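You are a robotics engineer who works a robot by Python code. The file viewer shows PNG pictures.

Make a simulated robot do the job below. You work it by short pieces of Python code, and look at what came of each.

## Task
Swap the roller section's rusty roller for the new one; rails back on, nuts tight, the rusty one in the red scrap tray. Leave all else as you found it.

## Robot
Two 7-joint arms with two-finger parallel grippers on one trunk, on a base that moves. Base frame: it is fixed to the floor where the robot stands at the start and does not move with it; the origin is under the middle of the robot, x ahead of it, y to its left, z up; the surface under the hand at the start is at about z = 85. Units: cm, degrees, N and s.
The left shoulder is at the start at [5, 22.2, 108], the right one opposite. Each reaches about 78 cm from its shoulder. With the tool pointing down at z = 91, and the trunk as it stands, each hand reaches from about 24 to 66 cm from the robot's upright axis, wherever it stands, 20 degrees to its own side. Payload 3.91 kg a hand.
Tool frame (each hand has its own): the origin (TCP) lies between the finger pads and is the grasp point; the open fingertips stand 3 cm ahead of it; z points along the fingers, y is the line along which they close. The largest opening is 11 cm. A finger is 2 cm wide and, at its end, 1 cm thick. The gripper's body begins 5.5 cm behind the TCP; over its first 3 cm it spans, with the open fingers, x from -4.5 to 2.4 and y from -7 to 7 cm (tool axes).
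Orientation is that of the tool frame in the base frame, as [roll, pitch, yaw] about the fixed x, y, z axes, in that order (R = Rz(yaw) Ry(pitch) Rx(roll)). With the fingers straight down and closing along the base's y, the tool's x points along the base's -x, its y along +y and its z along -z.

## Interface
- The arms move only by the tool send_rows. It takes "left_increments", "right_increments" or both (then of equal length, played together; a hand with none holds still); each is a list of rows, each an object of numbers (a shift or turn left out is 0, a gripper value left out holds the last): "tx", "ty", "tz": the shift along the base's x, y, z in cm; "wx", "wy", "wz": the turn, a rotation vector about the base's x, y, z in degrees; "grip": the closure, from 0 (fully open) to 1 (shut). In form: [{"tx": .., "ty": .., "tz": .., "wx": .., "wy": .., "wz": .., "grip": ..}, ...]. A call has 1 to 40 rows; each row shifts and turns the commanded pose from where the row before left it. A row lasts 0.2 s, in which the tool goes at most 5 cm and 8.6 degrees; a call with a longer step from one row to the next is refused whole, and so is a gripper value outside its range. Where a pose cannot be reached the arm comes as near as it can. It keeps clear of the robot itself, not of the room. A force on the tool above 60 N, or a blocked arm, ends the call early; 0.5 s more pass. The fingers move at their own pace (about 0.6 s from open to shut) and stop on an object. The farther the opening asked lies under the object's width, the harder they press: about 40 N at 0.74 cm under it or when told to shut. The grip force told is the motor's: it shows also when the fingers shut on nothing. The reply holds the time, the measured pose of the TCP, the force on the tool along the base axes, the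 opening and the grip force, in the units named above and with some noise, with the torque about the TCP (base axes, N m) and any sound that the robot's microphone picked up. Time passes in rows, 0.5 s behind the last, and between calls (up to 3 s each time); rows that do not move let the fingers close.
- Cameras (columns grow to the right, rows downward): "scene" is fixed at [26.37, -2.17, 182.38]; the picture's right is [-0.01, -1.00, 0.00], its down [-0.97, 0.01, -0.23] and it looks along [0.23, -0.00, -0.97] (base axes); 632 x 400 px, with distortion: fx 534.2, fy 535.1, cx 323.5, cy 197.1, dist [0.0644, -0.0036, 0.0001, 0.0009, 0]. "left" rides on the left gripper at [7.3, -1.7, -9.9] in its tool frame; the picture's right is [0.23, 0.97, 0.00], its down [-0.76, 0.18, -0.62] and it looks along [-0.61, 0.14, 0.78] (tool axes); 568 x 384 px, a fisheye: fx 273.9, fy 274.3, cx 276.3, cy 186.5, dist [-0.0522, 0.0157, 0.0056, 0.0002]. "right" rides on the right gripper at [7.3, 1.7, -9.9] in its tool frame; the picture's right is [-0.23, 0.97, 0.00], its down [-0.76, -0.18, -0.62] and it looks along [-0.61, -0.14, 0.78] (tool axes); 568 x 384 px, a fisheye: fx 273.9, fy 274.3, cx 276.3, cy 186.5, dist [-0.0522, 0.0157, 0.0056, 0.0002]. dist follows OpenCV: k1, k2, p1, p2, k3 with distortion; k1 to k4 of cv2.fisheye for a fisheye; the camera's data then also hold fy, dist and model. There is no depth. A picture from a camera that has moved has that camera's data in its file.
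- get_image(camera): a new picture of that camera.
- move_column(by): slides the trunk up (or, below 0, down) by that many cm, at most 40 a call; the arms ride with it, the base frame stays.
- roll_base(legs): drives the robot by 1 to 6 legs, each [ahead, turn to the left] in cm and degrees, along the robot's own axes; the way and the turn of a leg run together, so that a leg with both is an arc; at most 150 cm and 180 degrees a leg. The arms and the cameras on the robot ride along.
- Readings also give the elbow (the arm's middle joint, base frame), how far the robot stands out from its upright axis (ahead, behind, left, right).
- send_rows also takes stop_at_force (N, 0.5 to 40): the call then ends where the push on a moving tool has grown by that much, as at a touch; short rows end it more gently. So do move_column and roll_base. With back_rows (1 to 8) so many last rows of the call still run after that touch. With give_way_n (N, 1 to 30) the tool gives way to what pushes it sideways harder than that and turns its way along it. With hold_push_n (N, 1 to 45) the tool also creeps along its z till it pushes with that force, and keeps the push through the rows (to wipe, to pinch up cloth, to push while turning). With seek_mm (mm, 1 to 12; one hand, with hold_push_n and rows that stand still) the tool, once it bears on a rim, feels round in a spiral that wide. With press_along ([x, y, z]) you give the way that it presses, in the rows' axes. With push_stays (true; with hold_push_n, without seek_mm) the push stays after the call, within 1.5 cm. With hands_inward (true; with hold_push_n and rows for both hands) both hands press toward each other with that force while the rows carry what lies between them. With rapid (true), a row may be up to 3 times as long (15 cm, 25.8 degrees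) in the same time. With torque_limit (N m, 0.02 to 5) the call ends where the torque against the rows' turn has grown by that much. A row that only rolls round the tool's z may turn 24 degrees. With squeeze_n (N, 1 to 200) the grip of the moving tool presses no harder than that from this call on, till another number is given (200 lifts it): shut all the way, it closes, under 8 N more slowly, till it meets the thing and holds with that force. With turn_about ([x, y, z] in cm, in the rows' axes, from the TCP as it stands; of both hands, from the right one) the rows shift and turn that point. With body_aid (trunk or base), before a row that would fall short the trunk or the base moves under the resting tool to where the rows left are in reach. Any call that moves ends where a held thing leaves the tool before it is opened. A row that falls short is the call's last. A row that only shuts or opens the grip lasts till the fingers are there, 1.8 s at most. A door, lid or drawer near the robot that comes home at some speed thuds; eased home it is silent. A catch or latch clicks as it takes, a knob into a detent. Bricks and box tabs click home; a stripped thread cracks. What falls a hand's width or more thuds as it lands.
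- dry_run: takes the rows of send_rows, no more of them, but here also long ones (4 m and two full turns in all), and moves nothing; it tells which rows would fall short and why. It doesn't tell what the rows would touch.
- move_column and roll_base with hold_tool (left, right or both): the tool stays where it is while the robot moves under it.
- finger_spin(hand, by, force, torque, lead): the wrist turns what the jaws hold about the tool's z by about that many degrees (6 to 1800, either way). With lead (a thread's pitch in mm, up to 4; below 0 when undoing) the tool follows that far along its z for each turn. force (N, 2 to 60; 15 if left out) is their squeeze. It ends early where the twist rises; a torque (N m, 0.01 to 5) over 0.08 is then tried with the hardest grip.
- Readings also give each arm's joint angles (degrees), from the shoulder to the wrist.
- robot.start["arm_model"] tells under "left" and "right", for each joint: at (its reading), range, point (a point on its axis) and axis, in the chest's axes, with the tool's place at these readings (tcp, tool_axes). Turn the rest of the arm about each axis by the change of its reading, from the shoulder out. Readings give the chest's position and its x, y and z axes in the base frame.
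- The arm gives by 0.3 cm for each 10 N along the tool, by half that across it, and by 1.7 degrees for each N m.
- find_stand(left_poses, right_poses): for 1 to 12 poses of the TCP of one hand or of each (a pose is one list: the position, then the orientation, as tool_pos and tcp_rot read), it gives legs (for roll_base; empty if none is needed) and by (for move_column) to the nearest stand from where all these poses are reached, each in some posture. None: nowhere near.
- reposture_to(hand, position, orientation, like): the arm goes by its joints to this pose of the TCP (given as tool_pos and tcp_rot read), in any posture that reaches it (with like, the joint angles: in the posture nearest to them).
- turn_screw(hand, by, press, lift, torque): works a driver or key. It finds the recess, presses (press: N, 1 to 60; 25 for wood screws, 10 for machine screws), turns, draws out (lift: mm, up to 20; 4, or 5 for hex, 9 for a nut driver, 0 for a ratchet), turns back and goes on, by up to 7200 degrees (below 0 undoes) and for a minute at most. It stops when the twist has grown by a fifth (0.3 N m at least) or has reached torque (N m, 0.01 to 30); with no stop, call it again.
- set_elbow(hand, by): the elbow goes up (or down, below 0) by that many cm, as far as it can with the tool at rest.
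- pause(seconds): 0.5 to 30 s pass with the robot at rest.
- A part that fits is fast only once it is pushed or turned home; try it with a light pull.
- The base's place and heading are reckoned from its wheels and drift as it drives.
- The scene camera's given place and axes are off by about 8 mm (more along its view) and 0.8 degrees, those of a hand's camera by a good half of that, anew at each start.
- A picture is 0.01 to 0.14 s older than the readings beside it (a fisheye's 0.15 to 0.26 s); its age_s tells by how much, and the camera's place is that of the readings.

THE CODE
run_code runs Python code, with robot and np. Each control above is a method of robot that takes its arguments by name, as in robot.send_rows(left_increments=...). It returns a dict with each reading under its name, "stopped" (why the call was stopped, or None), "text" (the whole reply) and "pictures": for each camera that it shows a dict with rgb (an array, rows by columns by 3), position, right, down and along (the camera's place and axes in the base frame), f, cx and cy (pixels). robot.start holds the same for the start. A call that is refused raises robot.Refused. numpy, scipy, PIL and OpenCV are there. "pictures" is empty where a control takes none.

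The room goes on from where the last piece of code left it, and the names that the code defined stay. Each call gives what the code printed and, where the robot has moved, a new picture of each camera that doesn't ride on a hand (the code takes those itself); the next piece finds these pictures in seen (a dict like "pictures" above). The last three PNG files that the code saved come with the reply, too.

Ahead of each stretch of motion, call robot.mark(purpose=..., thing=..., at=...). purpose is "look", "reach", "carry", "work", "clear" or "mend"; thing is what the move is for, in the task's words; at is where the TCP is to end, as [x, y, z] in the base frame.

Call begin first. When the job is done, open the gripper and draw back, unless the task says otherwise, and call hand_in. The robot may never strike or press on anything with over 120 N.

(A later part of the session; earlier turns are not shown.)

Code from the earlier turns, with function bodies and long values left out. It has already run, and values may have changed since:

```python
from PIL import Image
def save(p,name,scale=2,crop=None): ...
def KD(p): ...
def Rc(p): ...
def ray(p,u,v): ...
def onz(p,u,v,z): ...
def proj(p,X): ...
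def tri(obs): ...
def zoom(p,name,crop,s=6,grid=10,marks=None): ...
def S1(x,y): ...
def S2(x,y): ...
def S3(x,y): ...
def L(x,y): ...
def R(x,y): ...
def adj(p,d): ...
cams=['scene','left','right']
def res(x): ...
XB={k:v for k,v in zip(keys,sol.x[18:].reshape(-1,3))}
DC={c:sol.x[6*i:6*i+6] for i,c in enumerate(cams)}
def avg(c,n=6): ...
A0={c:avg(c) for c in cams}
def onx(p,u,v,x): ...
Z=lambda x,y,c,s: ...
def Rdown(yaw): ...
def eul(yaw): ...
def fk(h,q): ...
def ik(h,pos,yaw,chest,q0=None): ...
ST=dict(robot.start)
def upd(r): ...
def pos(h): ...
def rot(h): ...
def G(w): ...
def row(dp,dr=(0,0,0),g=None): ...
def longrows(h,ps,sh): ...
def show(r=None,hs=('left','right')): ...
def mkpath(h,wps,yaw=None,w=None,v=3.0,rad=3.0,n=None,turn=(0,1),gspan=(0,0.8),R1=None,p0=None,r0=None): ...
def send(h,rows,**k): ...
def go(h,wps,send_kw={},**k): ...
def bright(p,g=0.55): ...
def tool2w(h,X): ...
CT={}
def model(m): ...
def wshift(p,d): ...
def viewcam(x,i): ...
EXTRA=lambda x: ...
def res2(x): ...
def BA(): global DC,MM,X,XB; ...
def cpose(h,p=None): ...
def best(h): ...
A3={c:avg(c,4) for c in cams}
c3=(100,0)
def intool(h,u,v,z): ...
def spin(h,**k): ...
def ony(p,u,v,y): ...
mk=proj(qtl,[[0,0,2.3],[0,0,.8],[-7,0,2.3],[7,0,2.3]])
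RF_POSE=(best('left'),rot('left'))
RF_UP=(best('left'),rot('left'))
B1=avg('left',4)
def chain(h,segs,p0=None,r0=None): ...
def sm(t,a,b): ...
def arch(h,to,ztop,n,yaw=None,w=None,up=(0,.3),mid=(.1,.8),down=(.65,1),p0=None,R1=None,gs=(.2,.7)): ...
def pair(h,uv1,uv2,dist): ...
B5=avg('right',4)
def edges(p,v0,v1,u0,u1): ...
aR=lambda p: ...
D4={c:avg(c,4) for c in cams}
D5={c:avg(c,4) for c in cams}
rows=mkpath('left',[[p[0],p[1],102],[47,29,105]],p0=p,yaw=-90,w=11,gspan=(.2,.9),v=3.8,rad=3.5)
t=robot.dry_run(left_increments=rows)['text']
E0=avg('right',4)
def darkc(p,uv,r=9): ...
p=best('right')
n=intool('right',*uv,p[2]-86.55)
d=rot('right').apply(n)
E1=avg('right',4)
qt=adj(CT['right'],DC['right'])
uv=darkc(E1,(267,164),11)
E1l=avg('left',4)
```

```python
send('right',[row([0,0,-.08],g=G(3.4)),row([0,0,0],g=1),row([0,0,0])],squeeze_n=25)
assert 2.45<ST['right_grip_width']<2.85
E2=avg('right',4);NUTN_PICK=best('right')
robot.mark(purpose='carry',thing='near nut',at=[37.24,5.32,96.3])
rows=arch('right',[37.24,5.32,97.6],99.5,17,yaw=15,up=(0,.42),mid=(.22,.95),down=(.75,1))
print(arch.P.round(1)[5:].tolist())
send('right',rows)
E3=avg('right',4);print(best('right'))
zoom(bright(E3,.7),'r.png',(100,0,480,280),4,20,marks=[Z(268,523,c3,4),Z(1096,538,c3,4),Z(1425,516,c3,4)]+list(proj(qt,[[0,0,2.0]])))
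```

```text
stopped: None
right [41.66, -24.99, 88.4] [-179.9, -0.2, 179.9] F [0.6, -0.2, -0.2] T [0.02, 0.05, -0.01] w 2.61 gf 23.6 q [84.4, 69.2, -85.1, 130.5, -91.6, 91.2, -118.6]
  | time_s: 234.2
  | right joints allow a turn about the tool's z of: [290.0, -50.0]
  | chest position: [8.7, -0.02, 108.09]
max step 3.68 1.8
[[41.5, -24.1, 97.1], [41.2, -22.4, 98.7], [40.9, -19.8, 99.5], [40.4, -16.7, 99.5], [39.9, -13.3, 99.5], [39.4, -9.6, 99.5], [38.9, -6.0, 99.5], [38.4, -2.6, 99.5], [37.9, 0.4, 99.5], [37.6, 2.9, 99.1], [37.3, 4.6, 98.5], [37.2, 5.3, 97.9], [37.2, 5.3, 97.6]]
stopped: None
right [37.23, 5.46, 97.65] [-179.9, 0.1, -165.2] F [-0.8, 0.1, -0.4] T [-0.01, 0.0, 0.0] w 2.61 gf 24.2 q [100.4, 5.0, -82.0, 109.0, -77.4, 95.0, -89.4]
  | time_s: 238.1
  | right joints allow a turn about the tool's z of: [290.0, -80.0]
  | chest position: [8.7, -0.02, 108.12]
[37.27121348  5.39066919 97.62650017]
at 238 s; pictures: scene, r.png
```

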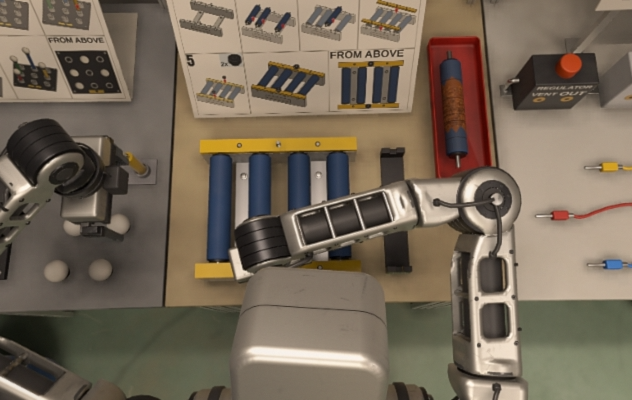

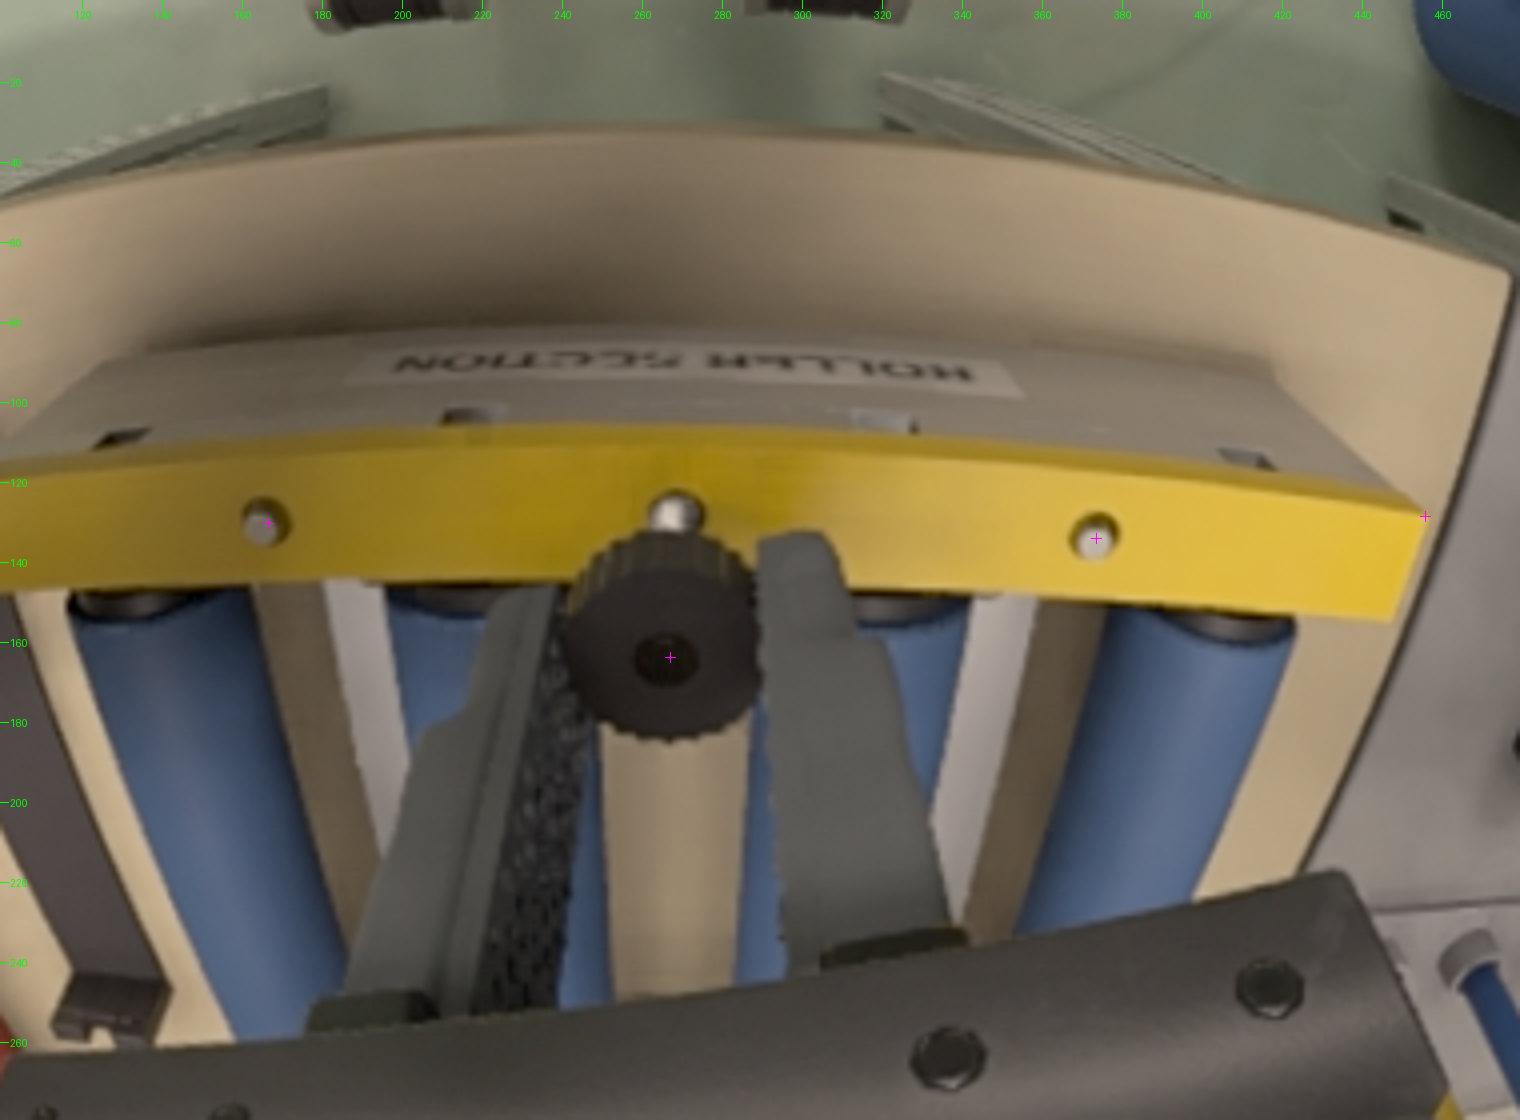

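```python
a,b=pair('right',Z(263,523,c3,4),Z(1093,539,c3,4),14);print((a+b)/2,intool('right',*Z(666,659,c3,4),1.95))
r=send('right',[row([-.03,0,-.2])]+[row([0,0,-.12])]*16,stop_at_force=5)
E4=avg('right',4);print(best('right'))
zoom(bright(E4,.6),'r.png',(100,0,480,280),4,20,marks=list(proj(qt,[[0,0,2.0]])))
```

```text
[ 0.10514789 -0.01651972  5.8450052 ] [ 0.01697471 -0.05049056  1.95      ]
stopped: stopped in row 16 (right hand): the force on the tool changed by as much as was asked; the commanded pose now lies on the row's line, as far along as the tool got
right [37.26, 5.46, 96.01] [-179.9, 0.0, -165.2] F [0.1, -0.3, 0.2] T [0.04, 0.06, 0.01] w 2.61 gf 23.9 q [98.8, 5.0, -83.8, 109.9, -79.5, 93.6, -89.0]
  | time_s: 241.8
  | right joints allow a turn about the tool's z of: [300.0, -80.0]
  | chest position: [8.7, -0.02, 108.12]
  | stopped in row 16 (right hand): the force on the tool changed by as much as was asked; the commanded pose now lies on the row's line, as far along as the tool got
[37.19681083  5.45744903 96.01351394]
at 242 s; pictures: scene, r.png
```

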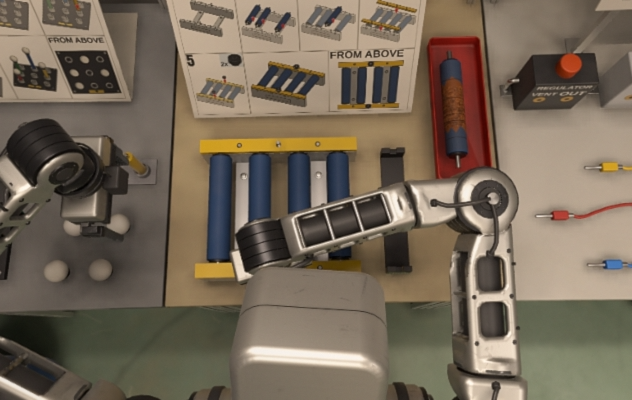

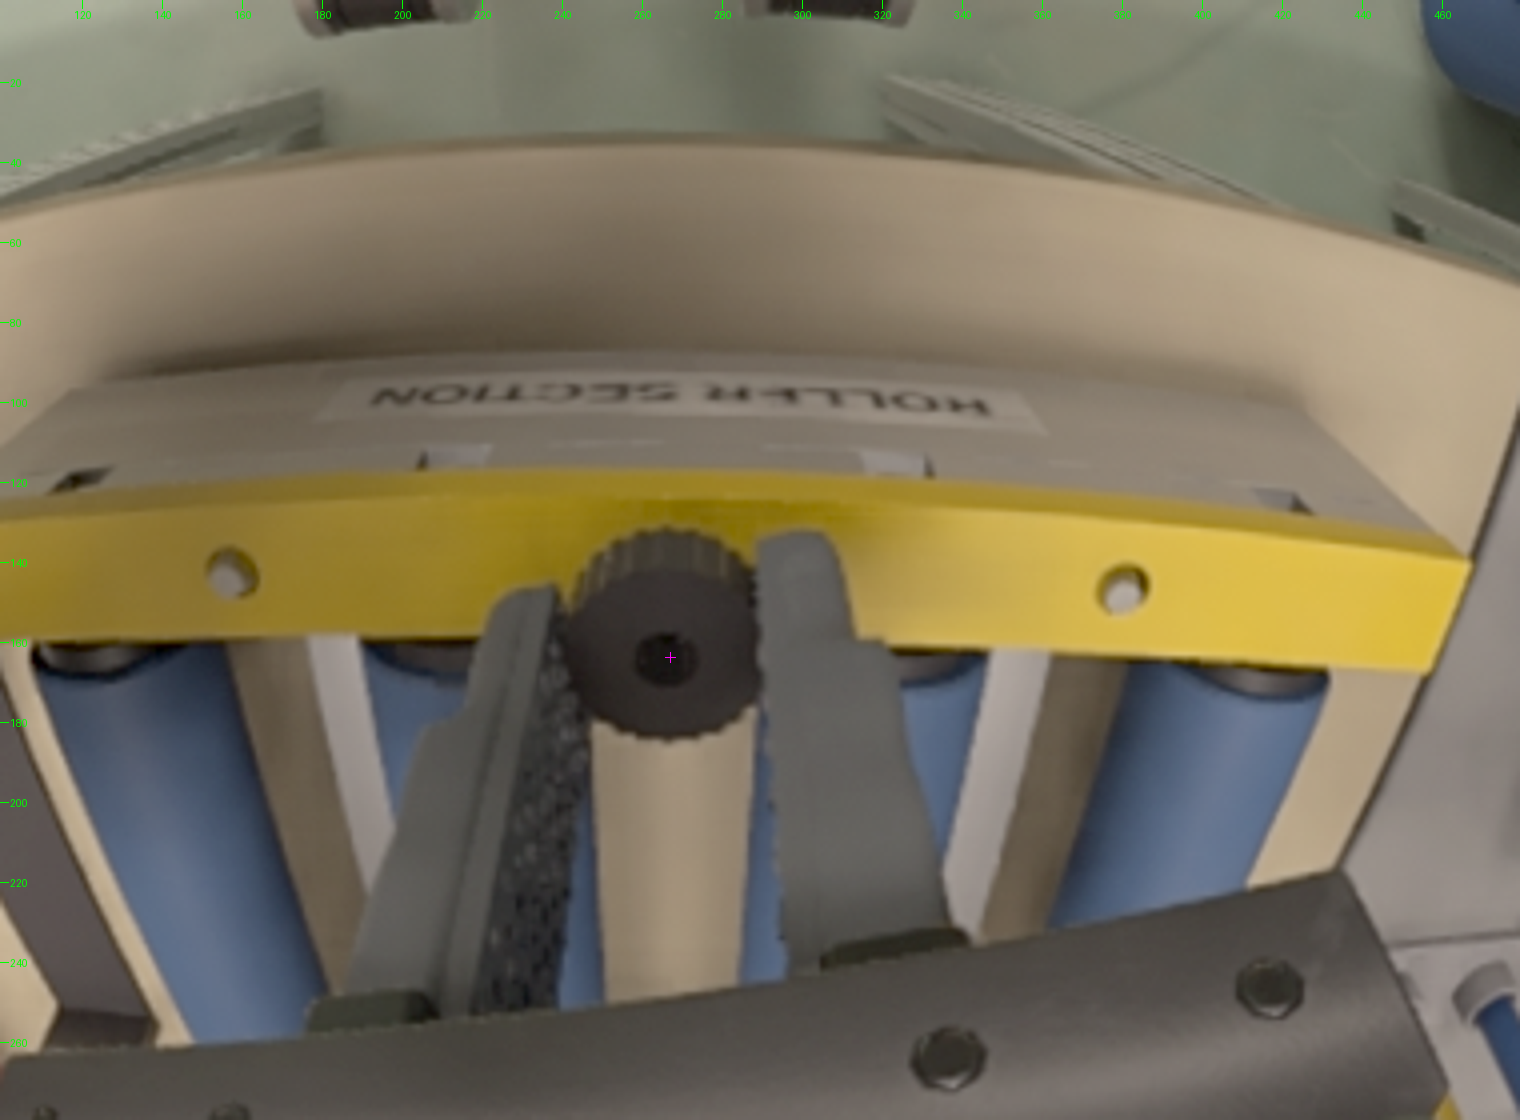

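```python
robot.mark(purpose='work',thing='near nut',at=[37.22,5.4,95.25])
r=spin('right',by=1800,force=25,torque=0.6,lead=1.8)
E5=avg('right',6);print(best('right'))
zoom(bright(E5,.6),'r.png',(100,0,480,280),3,20,marks=list(proj(adj(E5,DC['right']),[XB['nutNt'],XB['pinNL'],XB['pinNR']])))
zoom(bright(E5,.45),'r1.png',(220,120,320,200),8,10)
zoom(bright(B5,.45),'r0.png',(220,120,320,200),8,10)
```

```text
stopped: the twist at the wrist rose to the torque asked for
right [36.96, 5.37, 95.5] [179.9, -0.7, 37.4] F [-0.2, 0.1, 0.5] T [0.03, -0.01, 0.02] w 4.14 gf 0.1 q [113.4, 5.2, -96.4, 111.1, -70.1, 77.9, 65.1]
  | time_s: 304.9
  | chest position: [8.7, -0.02, 108.12]
  | fingers rolled: 1475.0
  | strokes: 11
  | stopped: the twist at the wrist rose to the torque asked for
[37.02393977  5.3812394  95.51659225]
at 305 s; pictures: scene, r.png, r1.png, r0.png
```

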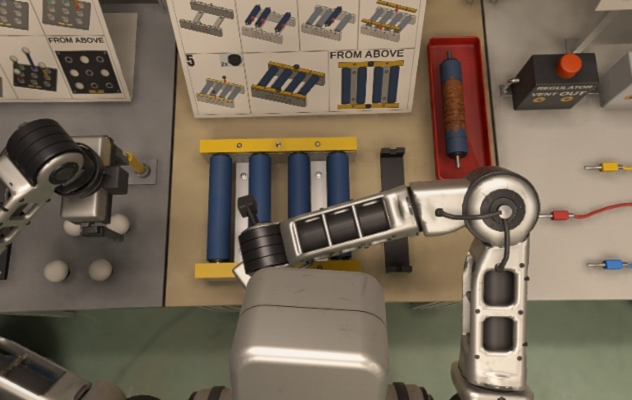

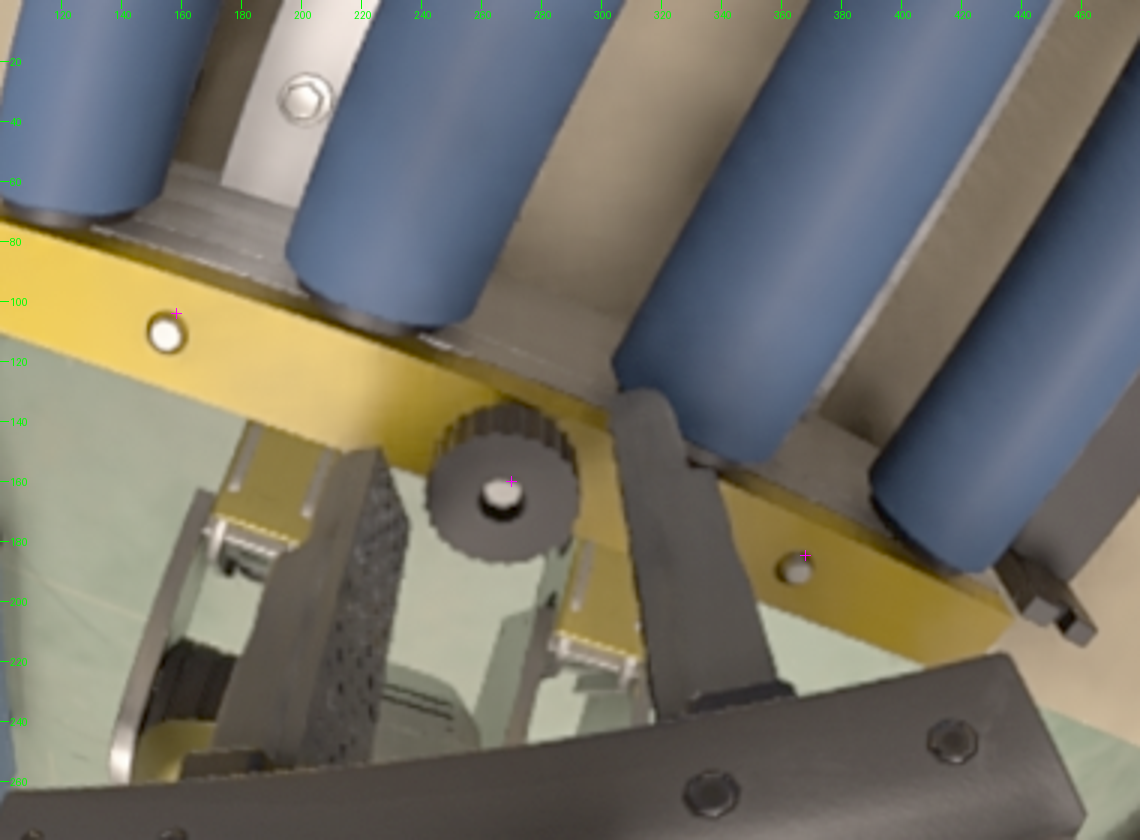

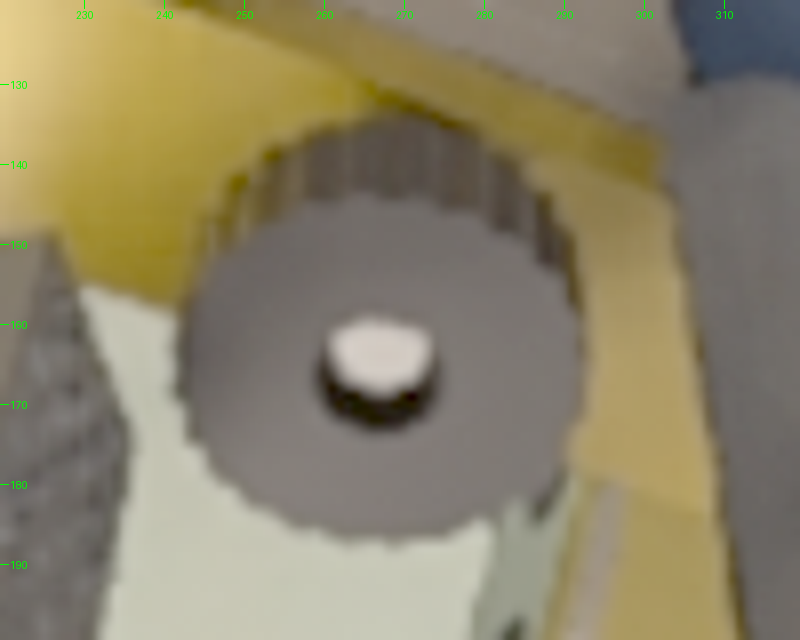

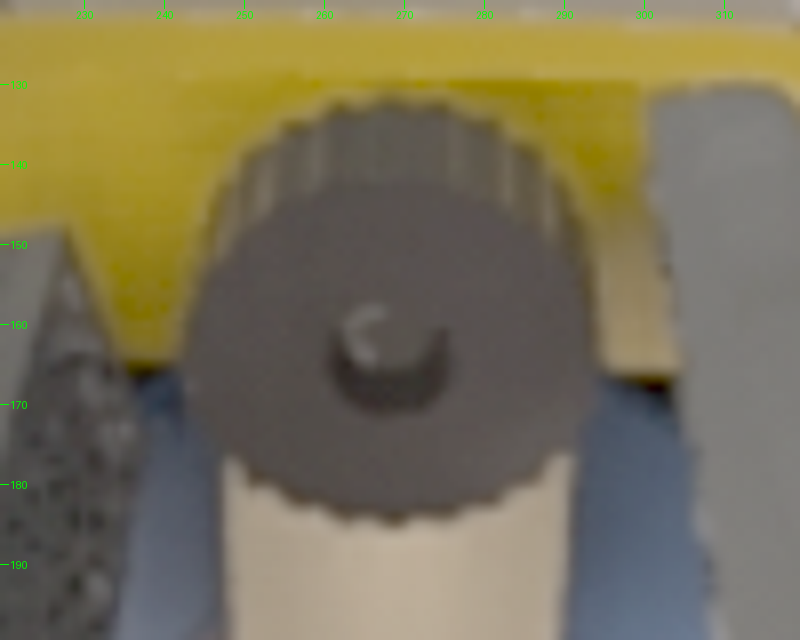

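```python
robot.mark(purpose='reach',thing='far nut',at=[47.12,-25.07,88.5])
rows=arch('right',[47.12,-25.07,90.8],99.5,23,yaw=-40,up=(0,.17),mid=(.06,.86),down=(.64,1))
print(arch.P.round(1)[[1,2,3,4,15,16,17,18,19,20]].tolist())
t=robot.dry_run(right_increments=rows)['text'];print(t);assert 'every row' in t
send('right',rows)
E6=avg('right',4);p=best('right');print(p)
uv0=proj(qt,[[0,0,p[2]-86.55]])[0]
zoom(bright(E6),'r.png',(180,80,360,220),5,10,marks=[uv0])
```

```text
max step 2.61 8.4
[[37.0, 5.4, 96.2], [37.1, 5.3, 97.6], [37.2, 4.7, 99.0], [37.6, 3.7, 99.5], [45.4, -20.0, 99.5], [46.0, -21.7, 98.9], [46.5, -23.2, 97.9], [46.9, -24.3, 96.5], [47.1, -24.9, 94.9], [47.1, -25.1, 93.4]]
every row is in reach
stopped: None
right [47.08, -25.09, 90.7] [179.7, 0.1, 140.3] F [0.1, 0.3, 0.1] T [0.03, -0.04, -0.01] w 4.14 gf 0.1 q [92.9, 63.0, -90.6, 118.2, -87.9, 90.9, -84.8]
  | time_s: 309.8
  | right joints allow a turn about the tool's z of: [250.0, -80.0]
  | chest position: [8.58, -0.03, 108.29]
[ 47.0857091  -25.12715186  90.78116155]
at 310 s; pictures: scene, r.png
```

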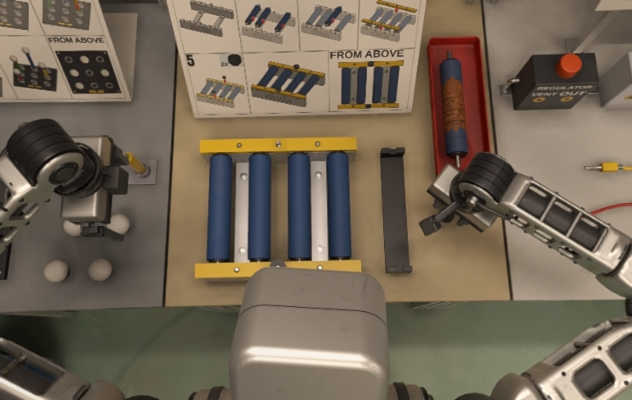

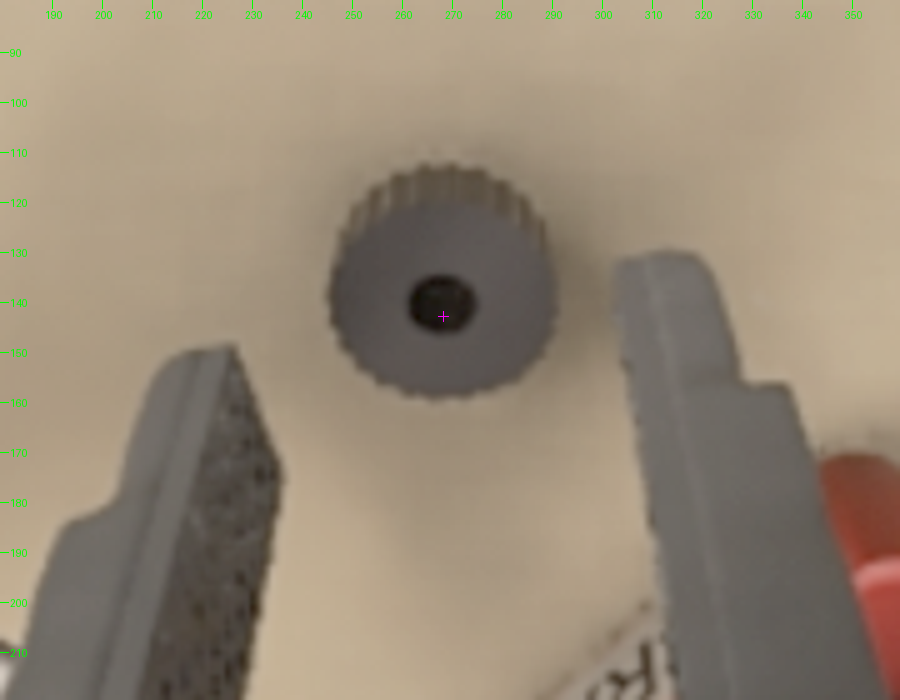

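```python
uv=darkc(E6,(268,140.2));p=best('right')
def nutdia(h,uvl,uvr,z): return np.linalg.norm(intool(h,*uvl,z)-intool(h,*uvr,z))
print(nutdia('right',Z(328,298,(180,80),5),Z(558,298,(180,80),5),p[2]-86.55),nutdia('right',Z(310,316,(180,100),5),Z(571,316,(180,100),5),2.08))
n=intool('right',*uv,p[2]-86.5);d=rot('right').apply(n);print(n,d)
assert np.linalg.norm(d[:2])<.5
go('right',[[p[0]+d[0],p[1]+d[1],89.8],[p[0]+d[0],p[1]+d[1],88.48]],p0=p,yaw=-40,v=1.1,rad=.5)
E7=avg('right',4)
uv=darkc(E7,(267,164),11);print(uv,best('right'),intool('right',*uv,best('right')[2]-86.5))
zoom(bright(E7),'r.png',(180,100,360,240),5,10,marks=proj(qt,[[0,0,1.95]]))
```

```text
2.6924124094692905 2.7365407894255545
[0.13034757 0.01037416 4.28116155] [-0.07359517  0.10371757 -4.28126952]
stopped: None
right [47.04, -24.97, 88.49] [-179.5, 0.0, 140.2] F [-0.2, -0.3, 0.2] T [0.01, -0.04, -0.01] w 4.14 gf 0.1 q [90.2, 62.4, -92.0, 118.1, -90.7, 88.7, -84.4]
  | time_s: 310.8
  | right joints allow a turn about the tool's z of: [250.0, -80.0]
  | chest position: [8.58, -0.03, 108.29]
(np.float64(267.41936590721934), np.float64(165.26022508921218)) [ 47.01580737 -24.9776366   88.40830378] [-0.03427294  0.01361818  1.90830378]
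at 311 s; pictures: scene, r.png
```

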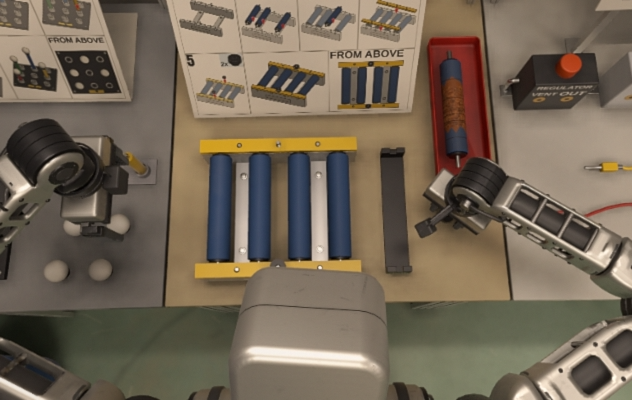

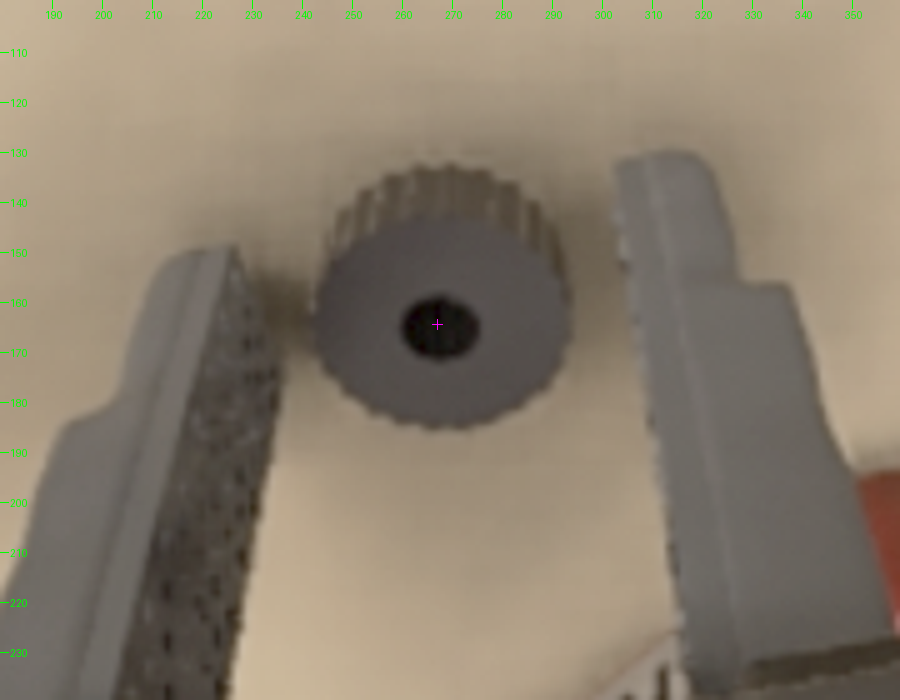

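```python
send('right',[row([0,0,0],g=1),row([0,0,0])],squeeze_n=25)
assert 2.45<ST['right_grip_width']<2.85
robot.mark(purpose='carry',thing='far nut',at=[59.24,5.3,96.05])
rows=arch('right',[59.24,5.3,97.6],99.5,18,yaw=10,up=(0,.42),mid=(.22,.95),down=(.75,1))
t=robot.dry_run(right_increments=rows)['text'];print(t);assert 'every row' in t
send('right',rows)
E8=avg('right',4);print(best('right'))
zoom(bright(E8,.7),'r.png',(100,0,480,280),4,20,marks=list(proj(qt,[[0,0,2.0],[0,0,5.85]])))
```

```text
stopped: None
right [47.03, -24.99, 88.48] [-179.5, 0.0, 140.2] F [0.3, 0.1, -0.1] T [0.0, 0.0, 0.0] w 2.68 gf 23.0 q [90.2, 62.4, -92.0, 118.1, -90.7, 88.7, -84.4]
  | time_s: 312.0
  | right joints allow a turn about the tool's z of: [250.0, -80.0]
  | chest position: [8.58, -0.03, 108.29]
max step 3.72 5.7
every row is in reach
stopped: None
right [59.34, 5.33, 97.66] [179.8, -0.1, -170.3] F [-0.7, -0.7, 0.3] T [0.03, -0.01, 0.0] w 2.68 gf 23.1 q [99.2, -3.9, -87.4, 53.9, -83.3, 96.9, -131.2]
  | time_s: 316.0
  | right joints allow a turn about the tool's z of: [310.0, -40.0]
  | chest position: [8.62, 0.03, 108.04]
[59.37513856  5.34214258 97.67476789]
at 316 s; pictures: scene, r.png
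```

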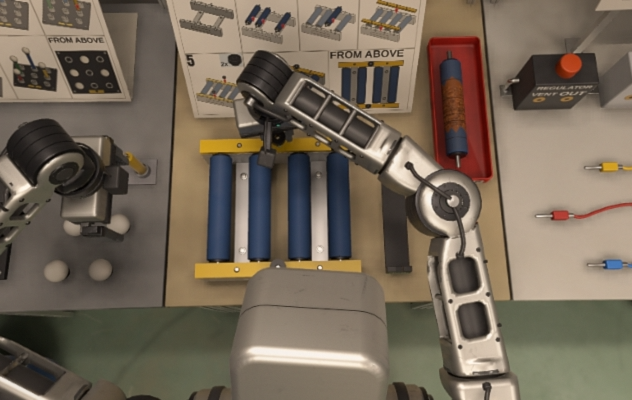

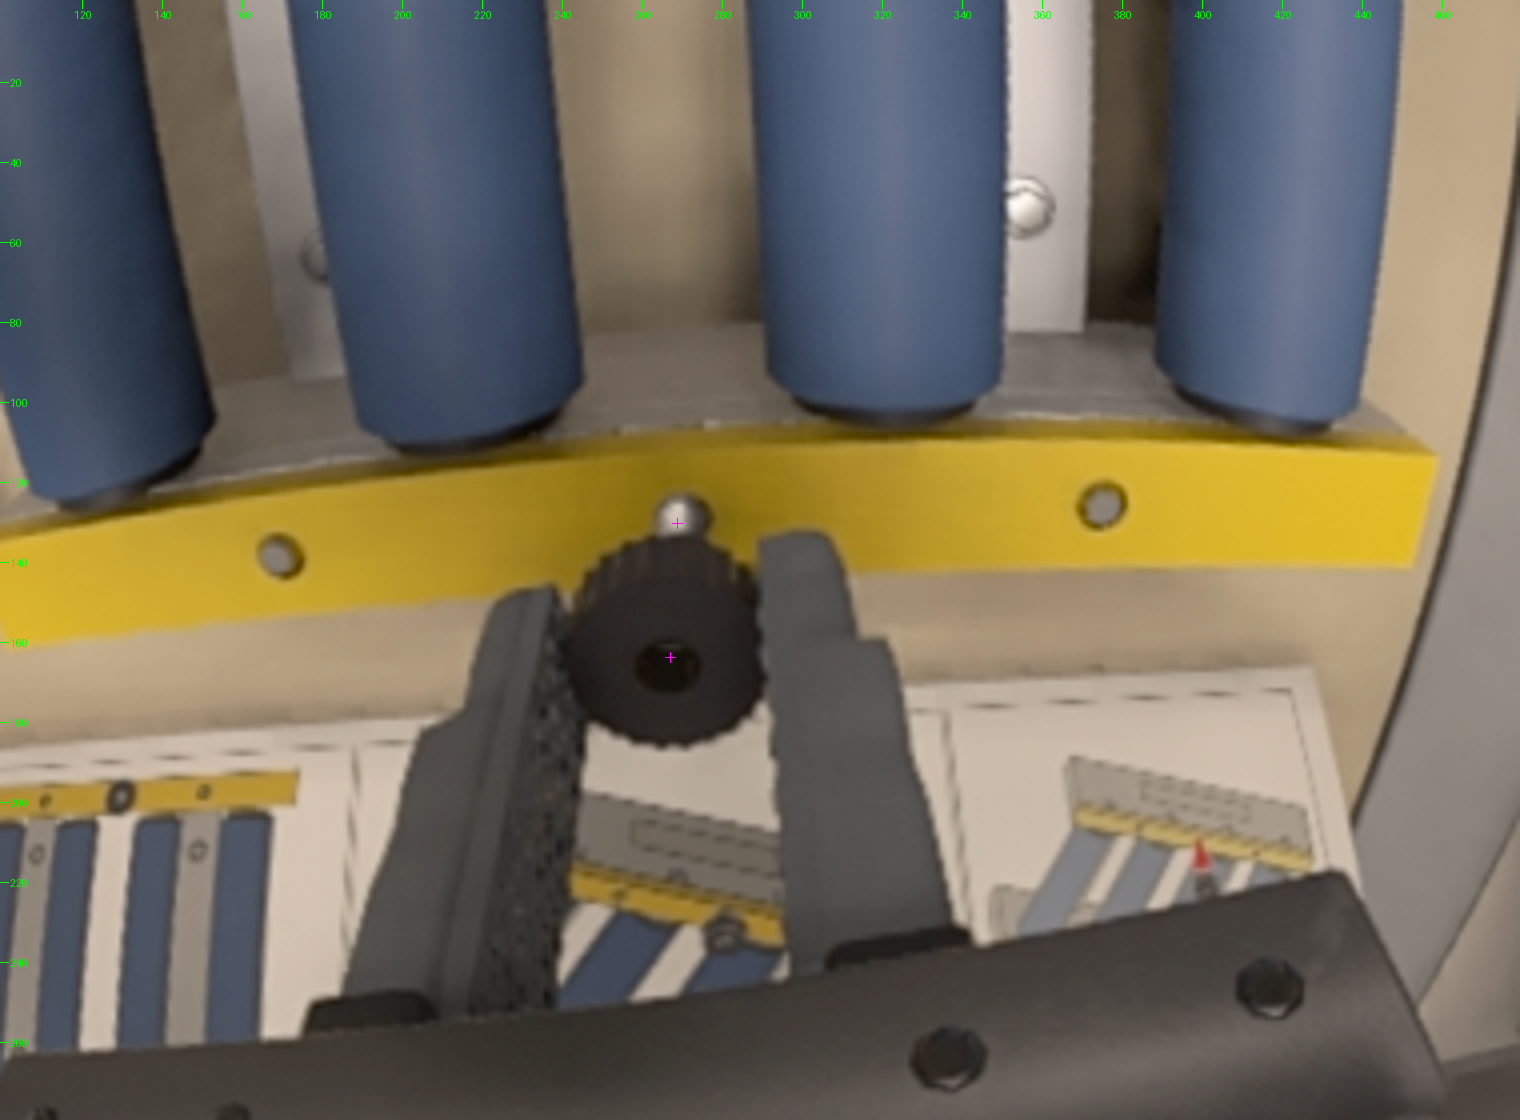

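```python
a,b=pair('right',Z(278,556,c3,4),Z(1102,505,c3,4),14);m=(a+b)/2;n=intool('right',*Z(667,666,c3,4),1.9);print(m,n)
d=rot('right').apply([m[0]-n[0]-0.05,m[1]-n[1],0]);print(d)
assert np.linalg.norm(d)<.3
r=send('right',[row([d[0],d[1],-.3]),row([0,0,-.2])]+[row([0,0,-.12])]*15,stop_at_force=5)
E9=avg('right',4);print(best('right'))
zoom(bright(E9,.6),'r.png',(100,0,480,280),4,20,marks=list(proj(qt,[[0,0,2.0]])))
```

```text
[0.03765405 0.0668701  5.93176808] [-0.05975214 -0.05529422  1.9       ]
[-0.06731091  0.11242976  0.00050917]
stopped: stopped in row 16 (right hand): the force on the tool changed by as much as was asked; the commanded pose now lies on the row's line, as far along as the tool got
right [59.19, 5.36, 96.08] [179.7, -0.2, -170.3] F [0.4, 0.0, 0.7] T [-0.01, 0.04, -0.01] w 2.67 gf 23.3 q [97.6, -3.5, -88.2, 55.5, -84.1, 95.4, -130.3]
  | time_s: 319.8
  | right joints allow a turn about the tool's z of: [300.0, -40.0]
  | chest position: [8.62, 0.03, 108.03]
  | stopped in row 16 (right hand): the force on the tool changed by as much as was asked; the commanded pose now lies on the row's line, as far along as the tool got
[59.16077395  5.3616283  96.03475406]
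at 320 s; pictures: scene, r.png
```

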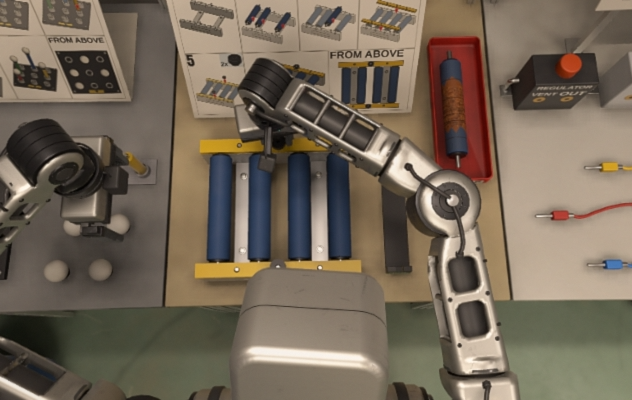

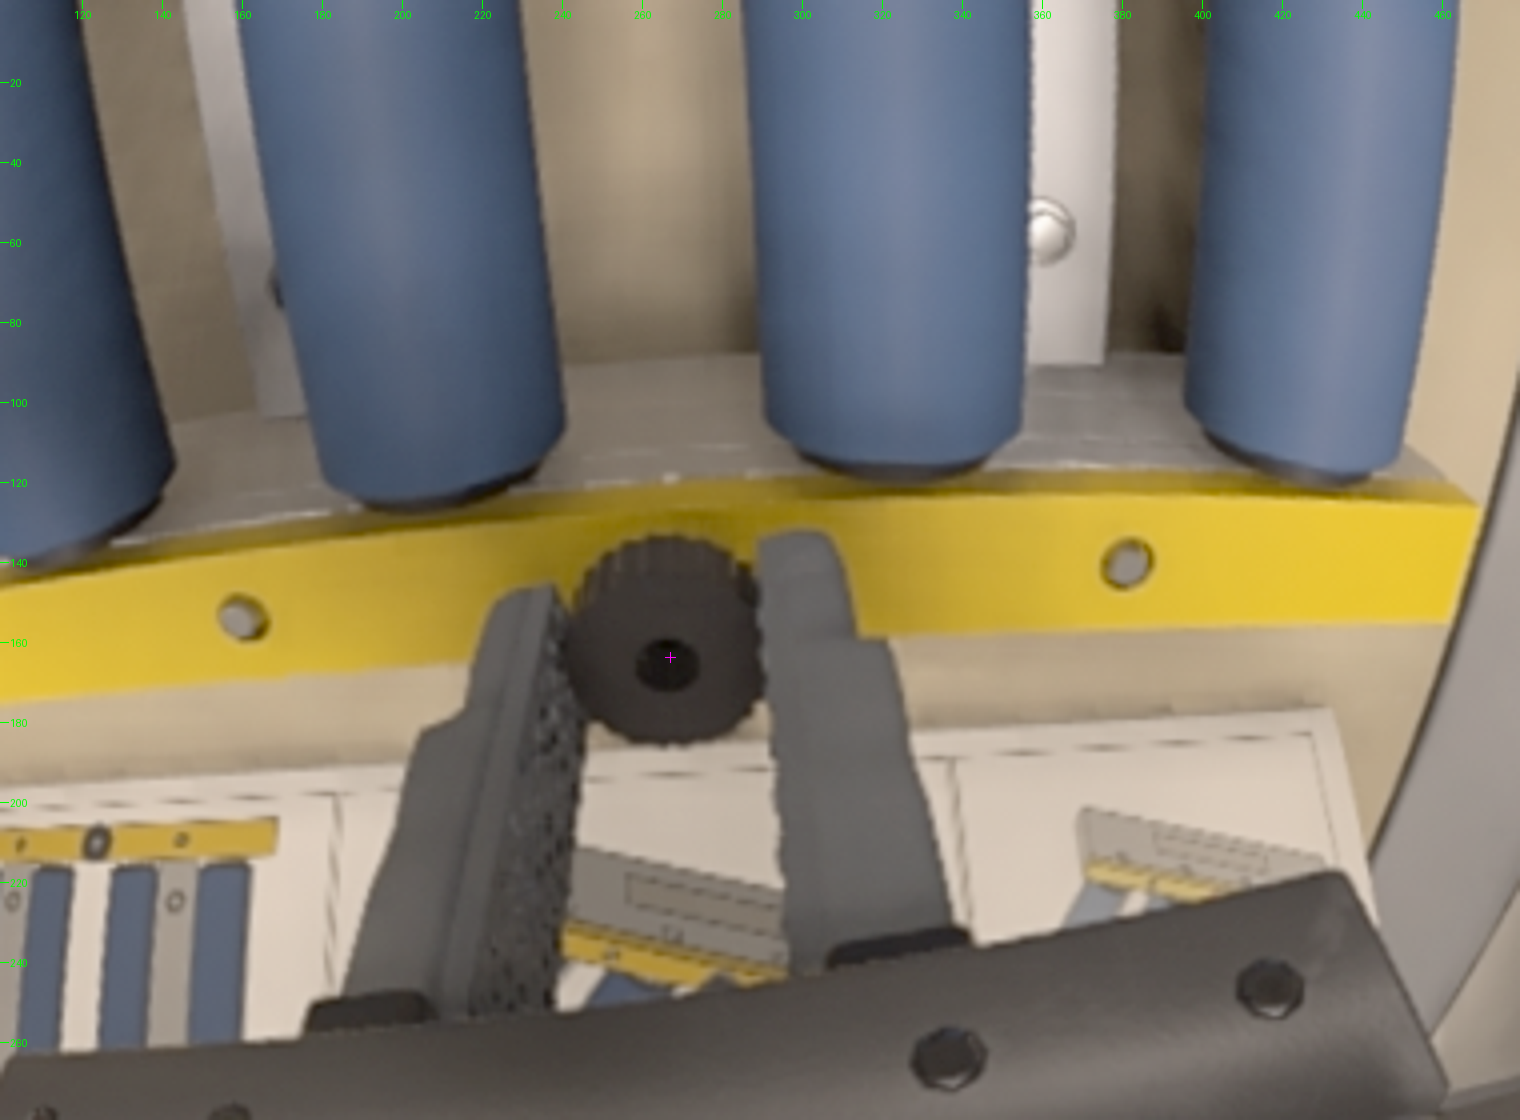

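```python
robot.mark(purpose='work',thing='far nut',at=[59.2,5.35,95.3])
r=spin('right',by=1800,force=25,torque=0.6,lead=2.0)
G0=avg('right',6);print(best('right'))
zoom(bright(G0,.6),'r.png',(100,0,480,280),3,20)
zoom(bright(G0,.45),'r1.png',(220,120,320,200),8,10)
zoom(bright(A3['right'],.45),'r0.png',(220,120,320,200),8,10)
```

```text
stopped: it turns too hard, or the strokes slip, at about 0.54 N m
right [58.98, 5.5, 95.48] [-179.8, 0.3, -15.1] F [-0.1, 0.9, -1.6] T [-0.01, 0.03, -0.02] w 4.23 gf 0.1 q [98.2, -3.1, -90.3, 56.4, -82.3, 93.8, 75.0]
  | time_s: 377.1
  | chest position: [8.63, 0.03, 108.04]
  | fingers rolled: 1453.0
  | strokes: 10
  | stopped: it turns too hard, or the strokes slip, at about 0.54 N m
[59.0023692   5.48721789 95.45210713]
at 377 s; pictures: scene, r.png, r1.png, r0.png
```

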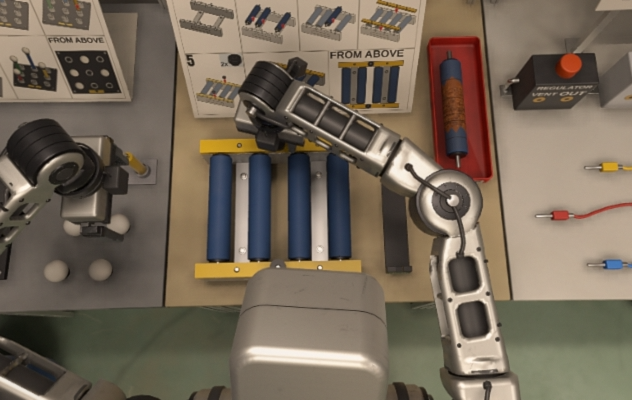

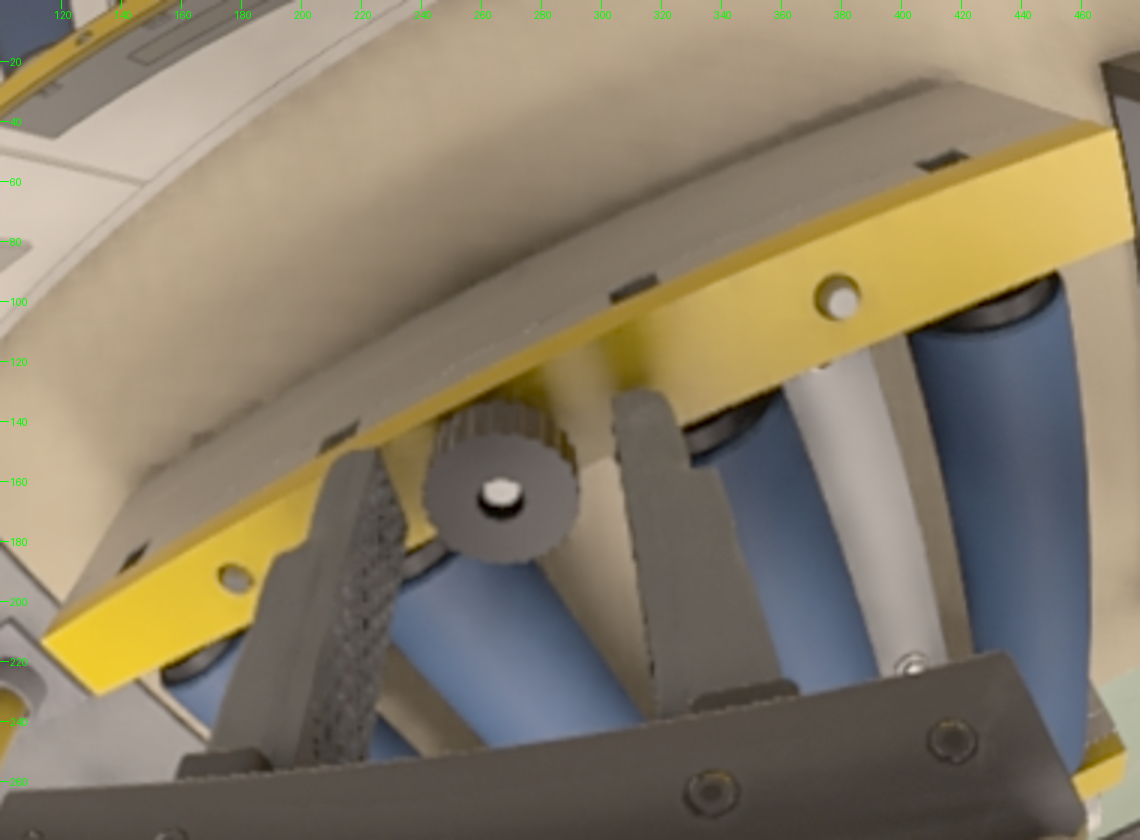

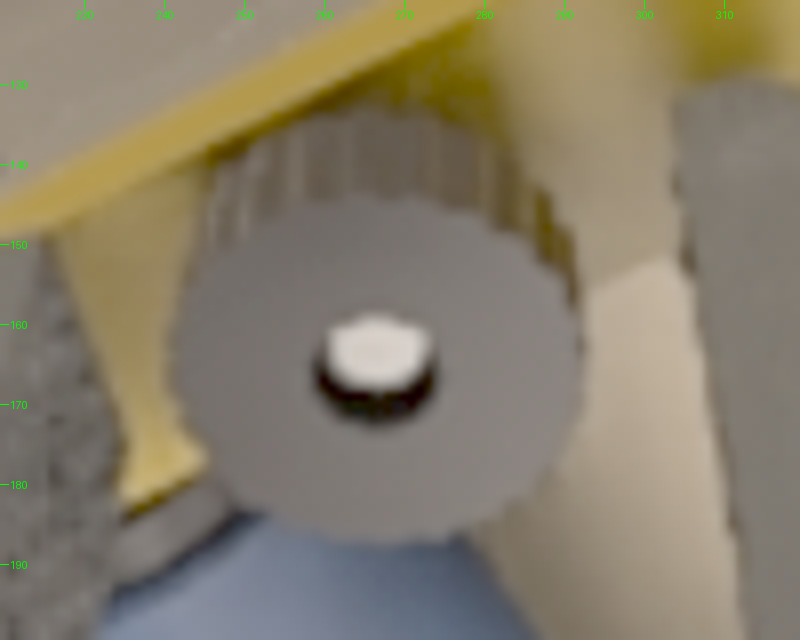

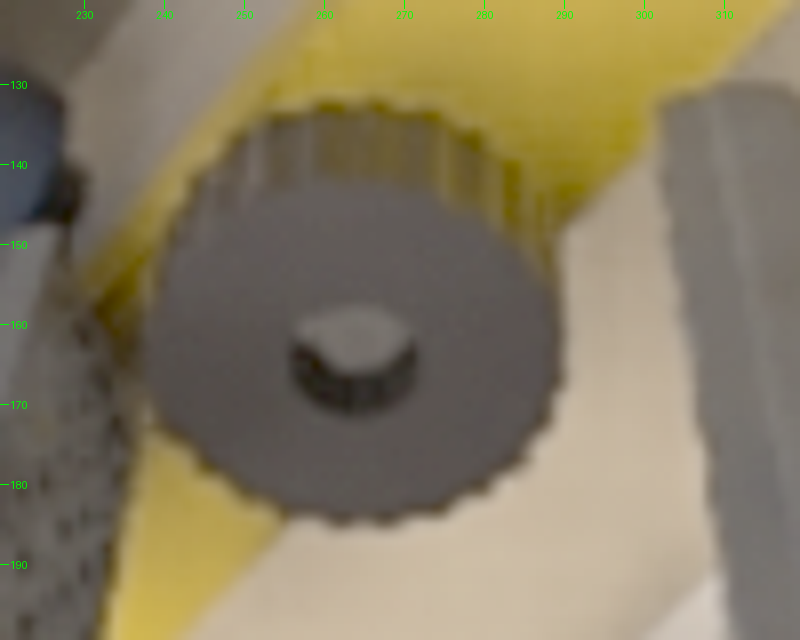

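```python
robot.mark(purpose='clear',thing='far nut',at=[44,-21,105])
p=best('right')
rows=mkpath('right',[[p[0],p[1],102],[44,-21,105]],p0=p,yaw=-150,turn=(.15,1),w=11,gspan=(.15,.85),v=3.6,rad=3.5)
t=robot.dry_run(right_increments=rows)['text'];print(t);assert 'every row' in t
send('right',rows);show()
G1={c:avg(c,6) for c in cams}
zoom(G1['scene'],'s.png',(160,20,520,310),4,20)
zoom(bright(G1['right'],.7),'r.png',(0,0,568,300),2,20)
dd=np.abs(G1['scene']['rgb'].astype(int)-A0['scene']['rgb'].astype(int)).max(2)
Image.fromarray(np.clip(dd*4,0,255).astype(np.uint8)).resize((1264,800)).save('d.png')
```

```text
every row is in reach
stopped: None
right [44.03, -21.05, 105.0] [179.9, 0.0, 29.7] F [0.2, -0.4, 0.7] T [-0.01, 0.01, -0.05] w 10.98 gf 0.0 q [111.9, 54.8, -83.1, 116.5, -67.0, 106.1, 36.1]
  | time_s: 380.4
  | right joints allow a turn about the tool's z of: [140.0, -210.0]
  | chest position: [8.61, 0.08, 108.15]
left [47.13, 28.93, 104.92] [-179.8, 0.2, 90.2] F [0.6, 0.5, 0.2] T [-0.01, 0.0, 0.0] w 10.94 gf 0.0 q [111.1, 63.2, -84.7, 108.3, 107.7, -109.5, -41.2]
right [44.03, -21.05, 105.0] [179.9, 0.0, 29.7] F [0.2, -0.4, 0.7] T [-0.01, 0.01, -0.05] w 10.98 gf 0.0 q [111.9, 54.8, -83.1, 116.5, -67.0, 106.1, 36.1]
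at 380 s; pictures: scene, s.png, r.png, d.png
```

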